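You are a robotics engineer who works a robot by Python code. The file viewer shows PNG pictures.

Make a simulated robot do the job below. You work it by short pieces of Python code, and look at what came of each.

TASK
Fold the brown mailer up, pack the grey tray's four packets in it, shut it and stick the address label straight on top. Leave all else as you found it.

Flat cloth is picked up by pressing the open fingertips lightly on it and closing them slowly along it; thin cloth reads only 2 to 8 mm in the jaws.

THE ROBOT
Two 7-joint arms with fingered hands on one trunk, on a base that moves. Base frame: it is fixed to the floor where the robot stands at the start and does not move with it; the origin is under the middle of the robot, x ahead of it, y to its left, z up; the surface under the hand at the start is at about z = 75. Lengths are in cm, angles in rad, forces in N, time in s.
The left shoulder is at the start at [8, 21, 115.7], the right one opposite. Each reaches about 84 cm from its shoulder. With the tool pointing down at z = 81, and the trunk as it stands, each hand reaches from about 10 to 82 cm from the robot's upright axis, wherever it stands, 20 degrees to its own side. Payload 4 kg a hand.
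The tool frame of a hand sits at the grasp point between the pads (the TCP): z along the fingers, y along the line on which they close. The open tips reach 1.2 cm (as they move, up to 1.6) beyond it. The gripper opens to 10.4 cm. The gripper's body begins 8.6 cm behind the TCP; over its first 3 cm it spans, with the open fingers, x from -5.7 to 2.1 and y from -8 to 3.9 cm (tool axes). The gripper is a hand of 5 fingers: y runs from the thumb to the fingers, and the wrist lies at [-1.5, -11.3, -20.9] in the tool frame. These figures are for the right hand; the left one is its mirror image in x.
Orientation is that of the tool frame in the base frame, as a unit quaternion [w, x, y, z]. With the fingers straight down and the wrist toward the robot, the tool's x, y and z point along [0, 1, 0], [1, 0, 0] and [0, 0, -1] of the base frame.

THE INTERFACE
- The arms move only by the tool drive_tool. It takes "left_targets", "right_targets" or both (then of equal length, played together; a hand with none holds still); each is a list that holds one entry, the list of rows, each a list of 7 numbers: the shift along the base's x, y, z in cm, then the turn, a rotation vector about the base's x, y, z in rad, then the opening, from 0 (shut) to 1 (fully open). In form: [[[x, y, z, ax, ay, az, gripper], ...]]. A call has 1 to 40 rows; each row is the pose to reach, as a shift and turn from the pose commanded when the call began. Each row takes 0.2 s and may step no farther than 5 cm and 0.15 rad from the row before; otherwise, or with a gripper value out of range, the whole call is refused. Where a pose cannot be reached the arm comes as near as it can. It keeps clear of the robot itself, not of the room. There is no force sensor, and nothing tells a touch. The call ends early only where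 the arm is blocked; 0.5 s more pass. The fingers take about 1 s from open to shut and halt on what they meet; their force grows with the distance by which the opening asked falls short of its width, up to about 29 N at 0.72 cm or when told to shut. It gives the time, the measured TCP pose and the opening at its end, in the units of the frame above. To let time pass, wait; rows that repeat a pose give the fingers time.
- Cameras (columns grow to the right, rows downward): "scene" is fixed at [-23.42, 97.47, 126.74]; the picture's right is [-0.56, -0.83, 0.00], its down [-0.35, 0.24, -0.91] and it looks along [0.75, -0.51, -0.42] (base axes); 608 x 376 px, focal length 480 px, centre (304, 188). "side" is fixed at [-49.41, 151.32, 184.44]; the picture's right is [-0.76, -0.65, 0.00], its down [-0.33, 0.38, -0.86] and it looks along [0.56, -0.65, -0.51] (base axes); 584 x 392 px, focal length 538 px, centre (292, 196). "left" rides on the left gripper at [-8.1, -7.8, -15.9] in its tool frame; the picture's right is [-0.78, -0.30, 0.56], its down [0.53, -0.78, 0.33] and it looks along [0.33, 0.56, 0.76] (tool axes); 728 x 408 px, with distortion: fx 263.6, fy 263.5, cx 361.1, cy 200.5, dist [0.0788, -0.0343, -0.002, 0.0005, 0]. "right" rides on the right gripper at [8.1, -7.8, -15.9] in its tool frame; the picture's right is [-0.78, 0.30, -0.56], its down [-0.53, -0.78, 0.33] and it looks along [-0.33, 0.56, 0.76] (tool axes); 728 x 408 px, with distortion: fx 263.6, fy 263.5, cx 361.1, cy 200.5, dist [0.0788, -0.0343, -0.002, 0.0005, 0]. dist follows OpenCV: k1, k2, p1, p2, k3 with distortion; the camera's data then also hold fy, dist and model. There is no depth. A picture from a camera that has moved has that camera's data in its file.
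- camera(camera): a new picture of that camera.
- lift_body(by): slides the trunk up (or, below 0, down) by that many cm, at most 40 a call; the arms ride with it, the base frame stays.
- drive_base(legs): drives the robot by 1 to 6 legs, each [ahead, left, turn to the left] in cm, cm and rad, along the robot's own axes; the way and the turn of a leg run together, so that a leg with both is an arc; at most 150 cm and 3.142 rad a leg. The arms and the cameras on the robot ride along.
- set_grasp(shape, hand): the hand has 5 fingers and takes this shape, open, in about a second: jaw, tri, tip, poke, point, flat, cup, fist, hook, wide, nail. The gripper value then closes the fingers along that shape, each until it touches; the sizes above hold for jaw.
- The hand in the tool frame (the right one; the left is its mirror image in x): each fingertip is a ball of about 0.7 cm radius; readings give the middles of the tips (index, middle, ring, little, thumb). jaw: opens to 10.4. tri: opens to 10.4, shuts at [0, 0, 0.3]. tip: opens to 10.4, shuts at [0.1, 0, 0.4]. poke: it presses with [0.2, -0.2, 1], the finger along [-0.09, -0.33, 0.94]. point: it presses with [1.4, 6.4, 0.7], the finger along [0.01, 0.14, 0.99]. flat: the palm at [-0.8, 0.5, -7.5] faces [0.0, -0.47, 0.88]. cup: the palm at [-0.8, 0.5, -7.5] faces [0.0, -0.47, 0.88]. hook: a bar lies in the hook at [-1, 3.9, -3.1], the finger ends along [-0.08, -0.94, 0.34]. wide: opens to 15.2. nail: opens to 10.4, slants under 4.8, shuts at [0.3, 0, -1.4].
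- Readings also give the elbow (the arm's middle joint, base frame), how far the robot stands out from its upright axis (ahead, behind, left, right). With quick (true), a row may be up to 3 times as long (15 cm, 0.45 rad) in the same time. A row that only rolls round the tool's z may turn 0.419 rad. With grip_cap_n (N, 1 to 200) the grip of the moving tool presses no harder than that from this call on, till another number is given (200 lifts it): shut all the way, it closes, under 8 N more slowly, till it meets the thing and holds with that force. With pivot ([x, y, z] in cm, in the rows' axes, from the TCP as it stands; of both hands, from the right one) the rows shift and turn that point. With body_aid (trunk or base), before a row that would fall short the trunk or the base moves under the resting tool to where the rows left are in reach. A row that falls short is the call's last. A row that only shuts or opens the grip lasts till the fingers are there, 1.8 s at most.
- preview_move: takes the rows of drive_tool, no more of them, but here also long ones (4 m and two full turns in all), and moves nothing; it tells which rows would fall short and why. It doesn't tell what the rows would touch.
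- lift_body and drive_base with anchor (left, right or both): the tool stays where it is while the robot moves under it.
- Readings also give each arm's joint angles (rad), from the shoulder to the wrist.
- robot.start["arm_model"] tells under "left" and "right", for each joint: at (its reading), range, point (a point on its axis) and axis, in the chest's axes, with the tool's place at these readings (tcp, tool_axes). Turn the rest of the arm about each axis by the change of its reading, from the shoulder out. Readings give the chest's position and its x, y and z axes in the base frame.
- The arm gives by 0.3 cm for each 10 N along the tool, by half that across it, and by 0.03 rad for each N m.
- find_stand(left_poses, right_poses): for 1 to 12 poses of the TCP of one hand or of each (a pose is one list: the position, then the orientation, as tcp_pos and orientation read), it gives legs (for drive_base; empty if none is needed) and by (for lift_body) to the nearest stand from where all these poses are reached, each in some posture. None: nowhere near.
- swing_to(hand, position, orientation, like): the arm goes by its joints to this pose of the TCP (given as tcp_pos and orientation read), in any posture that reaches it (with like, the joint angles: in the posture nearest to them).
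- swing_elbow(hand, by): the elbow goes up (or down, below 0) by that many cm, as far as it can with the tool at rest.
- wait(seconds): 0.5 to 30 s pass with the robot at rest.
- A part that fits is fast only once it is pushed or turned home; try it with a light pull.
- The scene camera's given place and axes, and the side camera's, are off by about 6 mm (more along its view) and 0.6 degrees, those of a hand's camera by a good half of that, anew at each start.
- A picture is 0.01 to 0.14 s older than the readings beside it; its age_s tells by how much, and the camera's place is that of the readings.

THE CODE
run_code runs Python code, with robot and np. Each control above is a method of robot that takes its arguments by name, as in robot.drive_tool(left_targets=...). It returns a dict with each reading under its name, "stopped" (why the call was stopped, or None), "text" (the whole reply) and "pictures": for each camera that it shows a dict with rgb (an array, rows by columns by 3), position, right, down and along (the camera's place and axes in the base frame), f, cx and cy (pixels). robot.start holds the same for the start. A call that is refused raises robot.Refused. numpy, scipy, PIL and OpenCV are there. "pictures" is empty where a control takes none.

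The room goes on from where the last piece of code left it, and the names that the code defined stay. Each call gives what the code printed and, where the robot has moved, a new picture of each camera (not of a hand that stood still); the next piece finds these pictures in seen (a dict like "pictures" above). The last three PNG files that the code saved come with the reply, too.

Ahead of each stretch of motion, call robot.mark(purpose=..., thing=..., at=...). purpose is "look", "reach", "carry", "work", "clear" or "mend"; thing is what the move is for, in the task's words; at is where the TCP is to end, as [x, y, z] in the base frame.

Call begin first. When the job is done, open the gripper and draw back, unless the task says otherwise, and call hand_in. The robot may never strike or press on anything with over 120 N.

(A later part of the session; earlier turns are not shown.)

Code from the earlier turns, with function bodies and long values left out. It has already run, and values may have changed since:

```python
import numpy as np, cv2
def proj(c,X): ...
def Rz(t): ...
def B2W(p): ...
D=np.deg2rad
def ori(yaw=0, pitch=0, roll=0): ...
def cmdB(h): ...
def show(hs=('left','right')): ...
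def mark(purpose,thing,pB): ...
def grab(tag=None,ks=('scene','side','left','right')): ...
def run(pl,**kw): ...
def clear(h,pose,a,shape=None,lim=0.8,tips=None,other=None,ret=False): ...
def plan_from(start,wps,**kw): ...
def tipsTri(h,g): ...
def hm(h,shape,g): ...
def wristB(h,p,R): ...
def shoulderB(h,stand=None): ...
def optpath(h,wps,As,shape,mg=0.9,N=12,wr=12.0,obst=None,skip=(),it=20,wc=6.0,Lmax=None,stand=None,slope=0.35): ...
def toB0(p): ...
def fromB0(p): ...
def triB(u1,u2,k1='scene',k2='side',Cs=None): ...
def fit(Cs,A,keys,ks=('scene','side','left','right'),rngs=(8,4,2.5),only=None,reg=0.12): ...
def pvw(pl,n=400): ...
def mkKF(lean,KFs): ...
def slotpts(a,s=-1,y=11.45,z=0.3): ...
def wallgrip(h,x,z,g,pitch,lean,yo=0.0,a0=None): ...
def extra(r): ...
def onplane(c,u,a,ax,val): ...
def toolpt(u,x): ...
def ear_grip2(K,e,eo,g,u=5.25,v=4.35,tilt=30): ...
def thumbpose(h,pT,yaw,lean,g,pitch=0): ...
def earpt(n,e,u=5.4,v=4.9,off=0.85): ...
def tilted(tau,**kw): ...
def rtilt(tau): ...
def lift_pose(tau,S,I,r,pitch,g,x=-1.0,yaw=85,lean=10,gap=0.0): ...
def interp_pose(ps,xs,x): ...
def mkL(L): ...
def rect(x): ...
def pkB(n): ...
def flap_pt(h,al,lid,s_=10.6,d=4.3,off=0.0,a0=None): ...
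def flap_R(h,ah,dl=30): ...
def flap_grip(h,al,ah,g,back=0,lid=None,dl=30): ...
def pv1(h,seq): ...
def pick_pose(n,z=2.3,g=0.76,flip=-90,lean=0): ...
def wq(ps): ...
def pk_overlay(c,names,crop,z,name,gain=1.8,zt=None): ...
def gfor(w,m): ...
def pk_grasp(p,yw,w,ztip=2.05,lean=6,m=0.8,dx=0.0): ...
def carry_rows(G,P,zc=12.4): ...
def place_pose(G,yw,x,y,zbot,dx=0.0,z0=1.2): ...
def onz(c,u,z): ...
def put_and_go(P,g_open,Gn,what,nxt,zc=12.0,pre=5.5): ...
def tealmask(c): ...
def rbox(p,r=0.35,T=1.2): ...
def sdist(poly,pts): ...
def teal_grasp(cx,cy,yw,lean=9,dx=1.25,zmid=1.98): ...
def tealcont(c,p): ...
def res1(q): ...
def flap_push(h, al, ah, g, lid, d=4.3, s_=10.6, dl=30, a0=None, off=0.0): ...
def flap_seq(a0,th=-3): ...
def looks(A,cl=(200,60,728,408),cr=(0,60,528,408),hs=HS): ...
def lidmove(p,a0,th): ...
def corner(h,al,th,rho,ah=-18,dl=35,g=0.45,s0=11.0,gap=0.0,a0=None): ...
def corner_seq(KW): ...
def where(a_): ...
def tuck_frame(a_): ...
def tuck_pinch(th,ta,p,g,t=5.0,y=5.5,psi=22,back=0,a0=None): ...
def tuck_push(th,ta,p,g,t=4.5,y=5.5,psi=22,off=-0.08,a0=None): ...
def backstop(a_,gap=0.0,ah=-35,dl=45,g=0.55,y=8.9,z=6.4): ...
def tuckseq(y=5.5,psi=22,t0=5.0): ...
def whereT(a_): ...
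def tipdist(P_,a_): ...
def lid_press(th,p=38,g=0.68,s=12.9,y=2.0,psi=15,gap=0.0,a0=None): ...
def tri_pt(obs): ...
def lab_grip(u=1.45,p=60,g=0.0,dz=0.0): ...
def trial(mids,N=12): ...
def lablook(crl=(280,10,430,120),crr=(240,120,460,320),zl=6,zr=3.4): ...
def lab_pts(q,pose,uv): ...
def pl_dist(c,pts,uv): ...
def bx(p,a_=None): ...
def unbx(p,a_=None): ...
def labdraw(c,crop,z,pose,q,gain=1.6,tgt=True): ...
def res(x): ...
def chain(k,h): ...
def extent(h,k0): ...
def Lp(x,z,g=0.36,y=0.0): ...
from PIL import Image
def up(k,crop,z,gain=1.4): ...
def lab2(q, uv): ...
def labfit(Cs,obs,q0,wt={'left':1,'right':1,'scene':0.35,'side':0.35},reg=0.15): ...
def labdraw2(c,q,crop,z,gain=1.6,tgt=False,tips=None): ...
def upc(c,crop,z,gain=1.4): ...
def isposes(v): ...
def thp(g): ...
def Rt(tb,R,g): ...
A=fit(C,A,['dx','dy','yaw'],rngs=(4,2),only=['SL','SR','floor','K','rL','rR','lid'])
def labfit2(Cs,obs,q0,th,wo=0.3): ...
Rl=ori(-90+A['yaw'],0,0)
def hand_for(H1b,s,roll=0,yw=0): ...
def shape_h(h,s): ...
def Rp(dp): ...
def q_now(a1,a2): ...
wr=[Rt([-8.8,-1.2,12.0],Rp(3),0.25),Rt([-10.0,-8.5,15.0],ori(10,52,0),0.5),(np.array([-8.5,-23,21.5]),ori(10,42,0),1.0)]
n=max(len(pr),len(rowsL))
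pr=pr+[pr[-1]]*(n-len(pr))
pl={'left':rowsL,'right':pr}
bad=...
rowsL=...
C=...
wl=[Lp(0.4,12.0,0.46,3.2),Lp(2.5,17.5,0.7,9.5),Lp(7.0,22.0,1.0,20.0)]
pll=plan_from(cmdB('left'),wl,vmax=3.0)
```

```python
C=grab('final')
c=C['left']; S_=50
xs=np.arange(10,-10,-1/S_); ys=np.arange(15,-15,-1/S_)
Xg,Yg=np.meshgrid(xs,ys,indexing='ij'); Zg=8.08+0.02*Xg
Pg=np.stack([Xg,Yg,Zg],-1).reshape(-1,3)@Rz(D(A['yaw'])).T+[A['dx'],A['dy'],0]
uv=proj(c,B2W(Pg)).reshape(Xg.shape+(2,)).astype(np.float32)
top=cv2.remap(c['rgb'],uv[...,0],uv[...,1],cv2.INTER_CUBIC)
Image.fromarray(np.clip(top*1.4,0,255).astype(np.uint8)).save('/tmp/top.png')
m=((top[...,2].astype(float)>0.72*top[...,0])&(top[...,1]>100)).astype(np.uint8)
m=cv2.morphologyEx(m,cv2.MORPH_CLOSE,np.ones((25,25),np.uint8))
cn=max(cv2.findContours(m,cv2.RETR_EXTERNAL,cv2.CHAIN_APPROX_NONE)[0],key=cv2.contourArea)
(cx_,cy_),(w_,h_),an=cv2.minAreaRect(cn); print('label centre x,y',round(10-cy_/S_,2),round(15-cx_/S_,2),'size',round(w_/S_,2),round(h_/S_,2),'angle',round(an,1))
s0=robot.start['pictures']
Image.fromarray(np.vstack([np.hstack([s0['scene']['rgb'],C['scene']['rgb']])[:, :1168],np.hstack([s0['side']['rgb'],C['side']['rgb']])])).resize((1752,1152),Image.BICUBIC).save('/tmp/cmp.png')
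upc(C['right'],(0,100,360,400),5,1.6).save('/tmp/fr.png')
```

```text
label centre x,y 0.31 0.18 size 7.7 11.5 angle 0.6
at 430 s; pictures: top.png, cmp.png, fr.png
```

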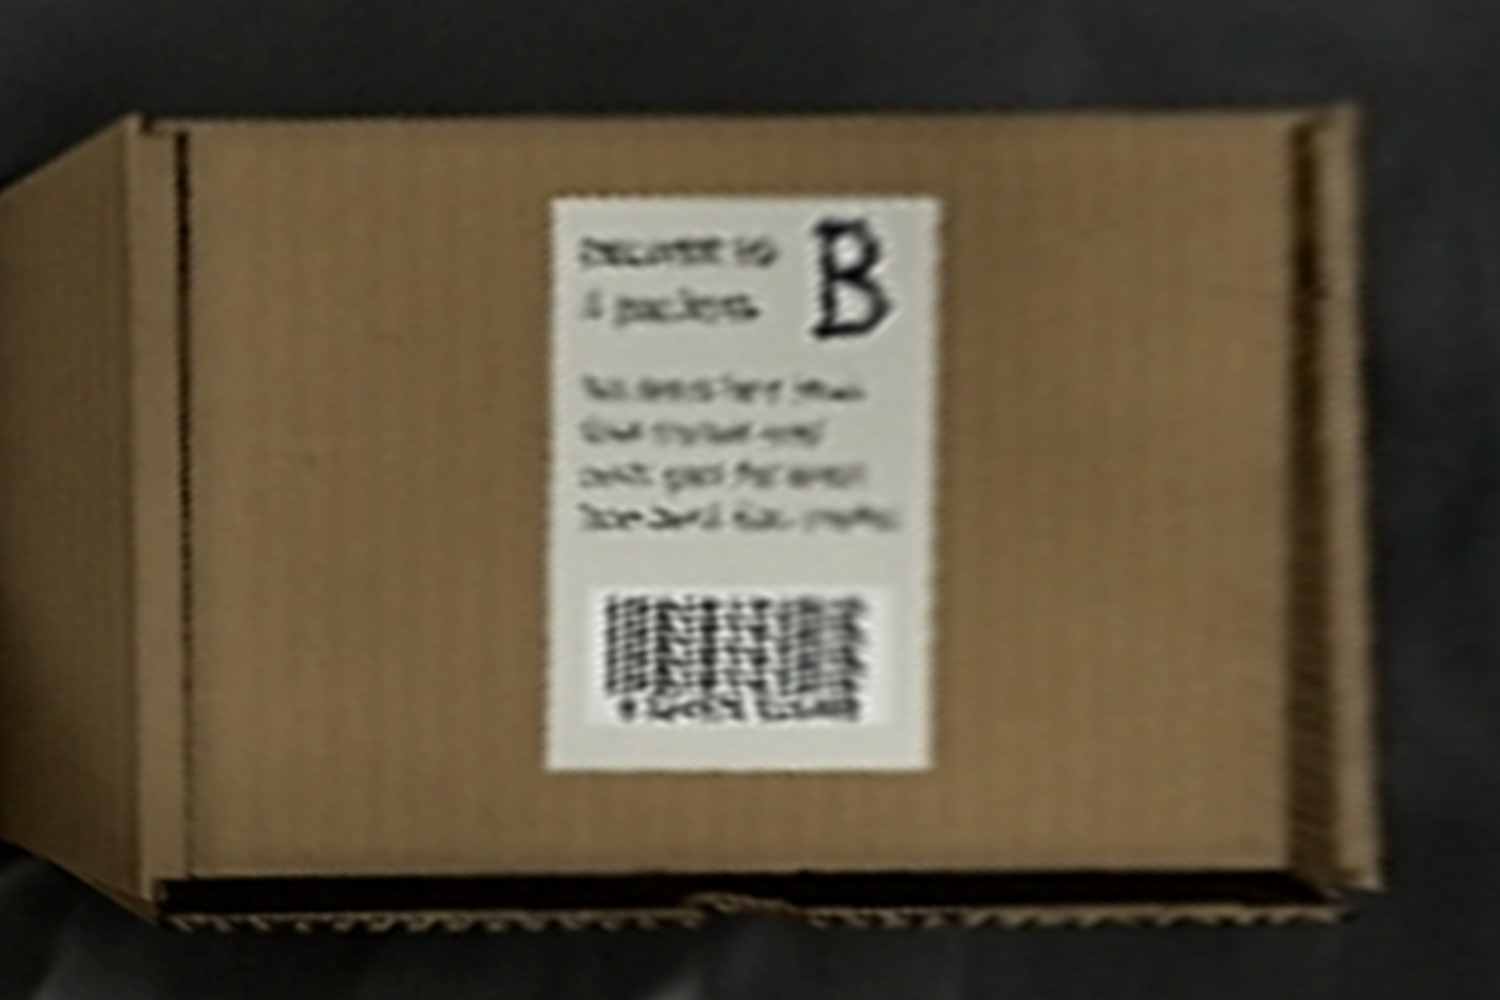

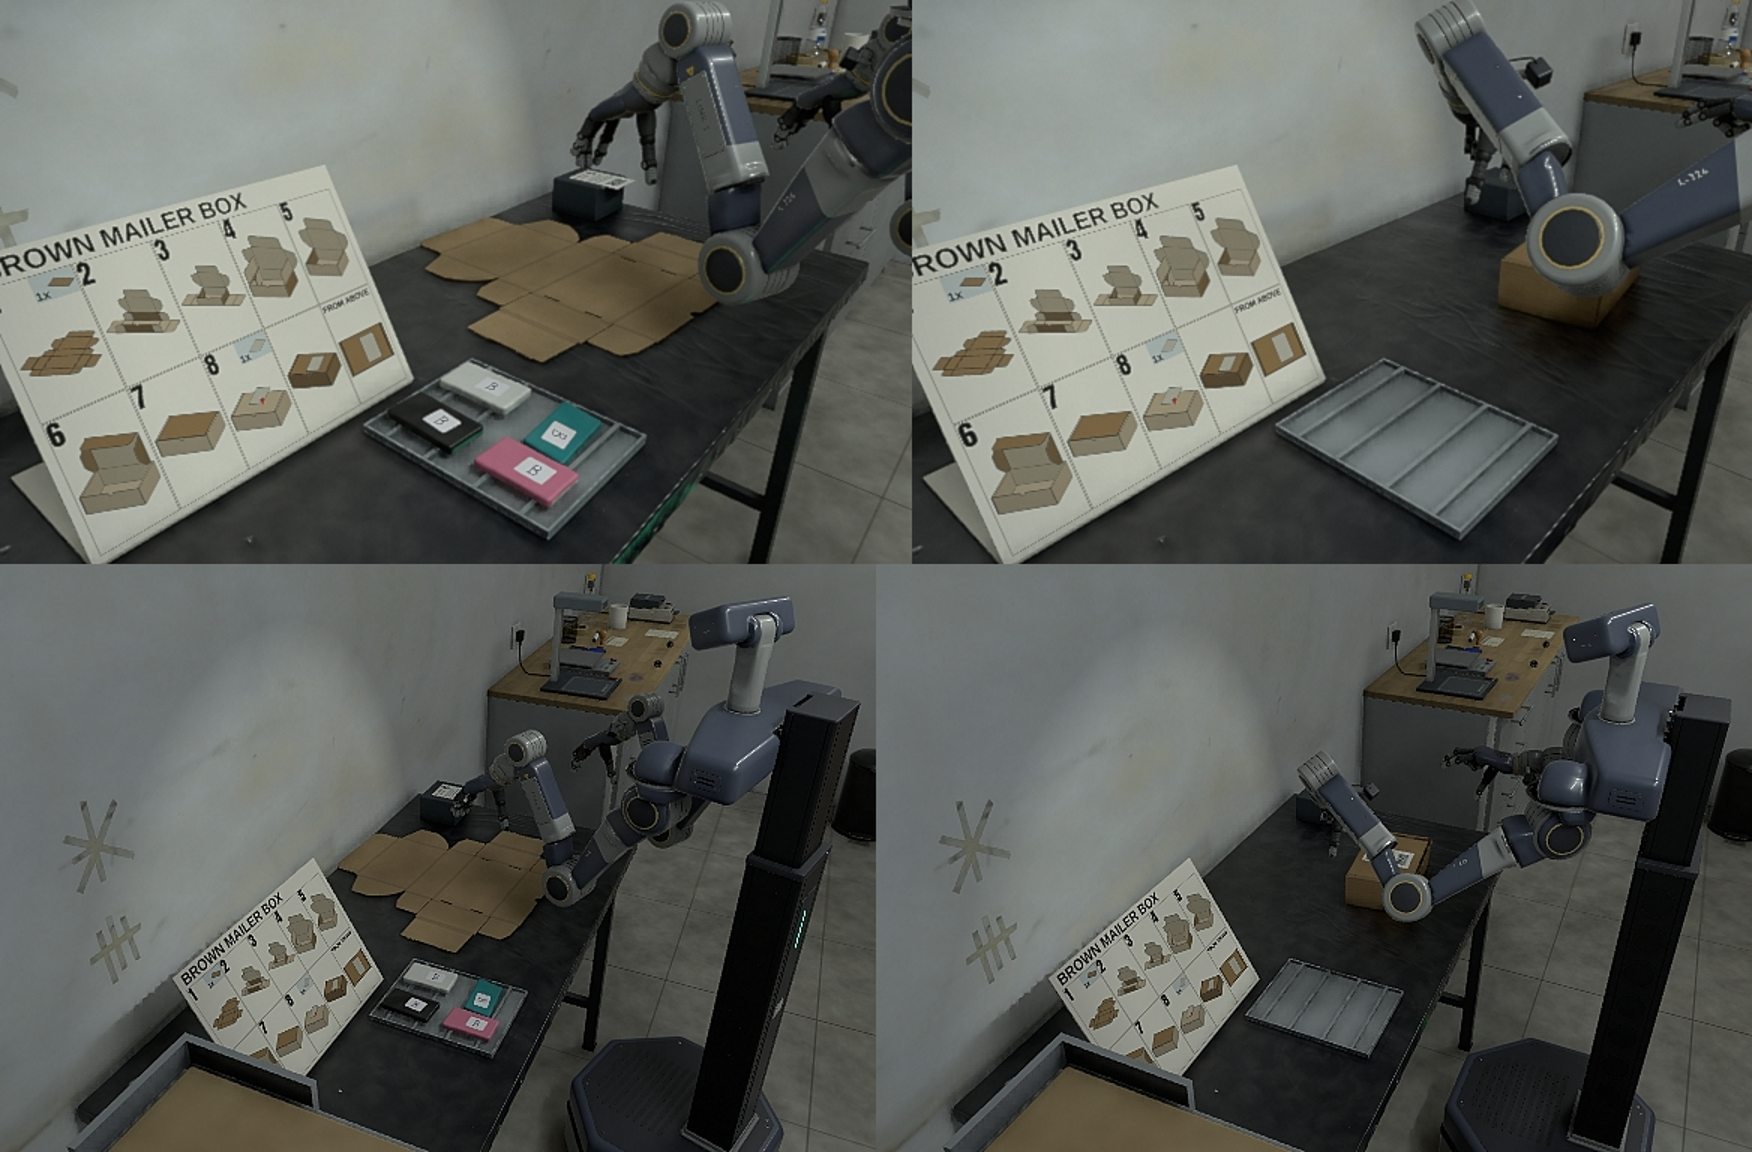

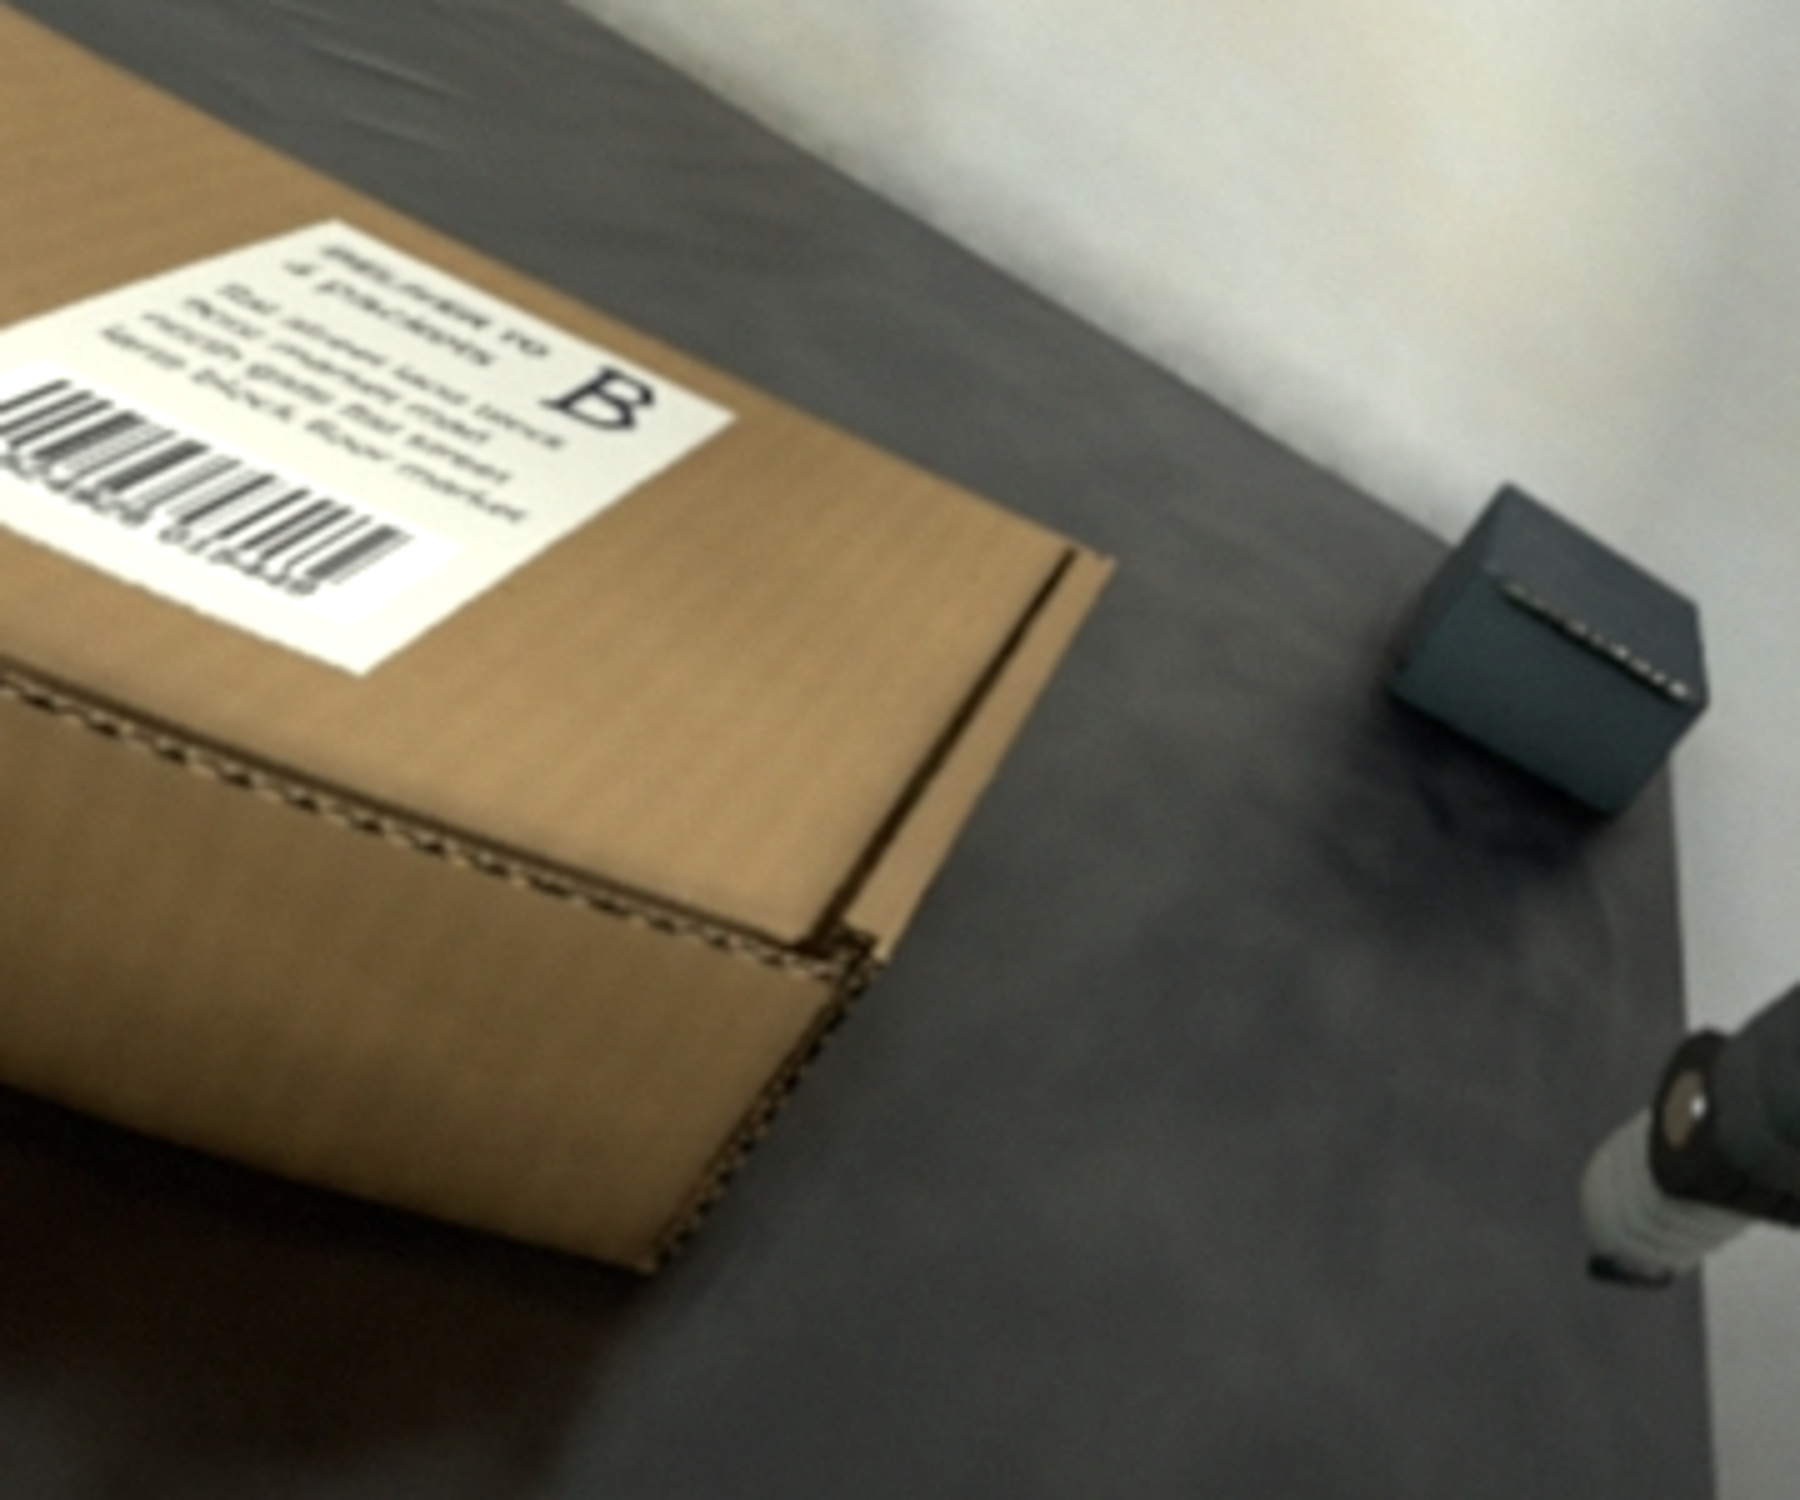

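Request:
hand_in()

```text
Handed in.
```

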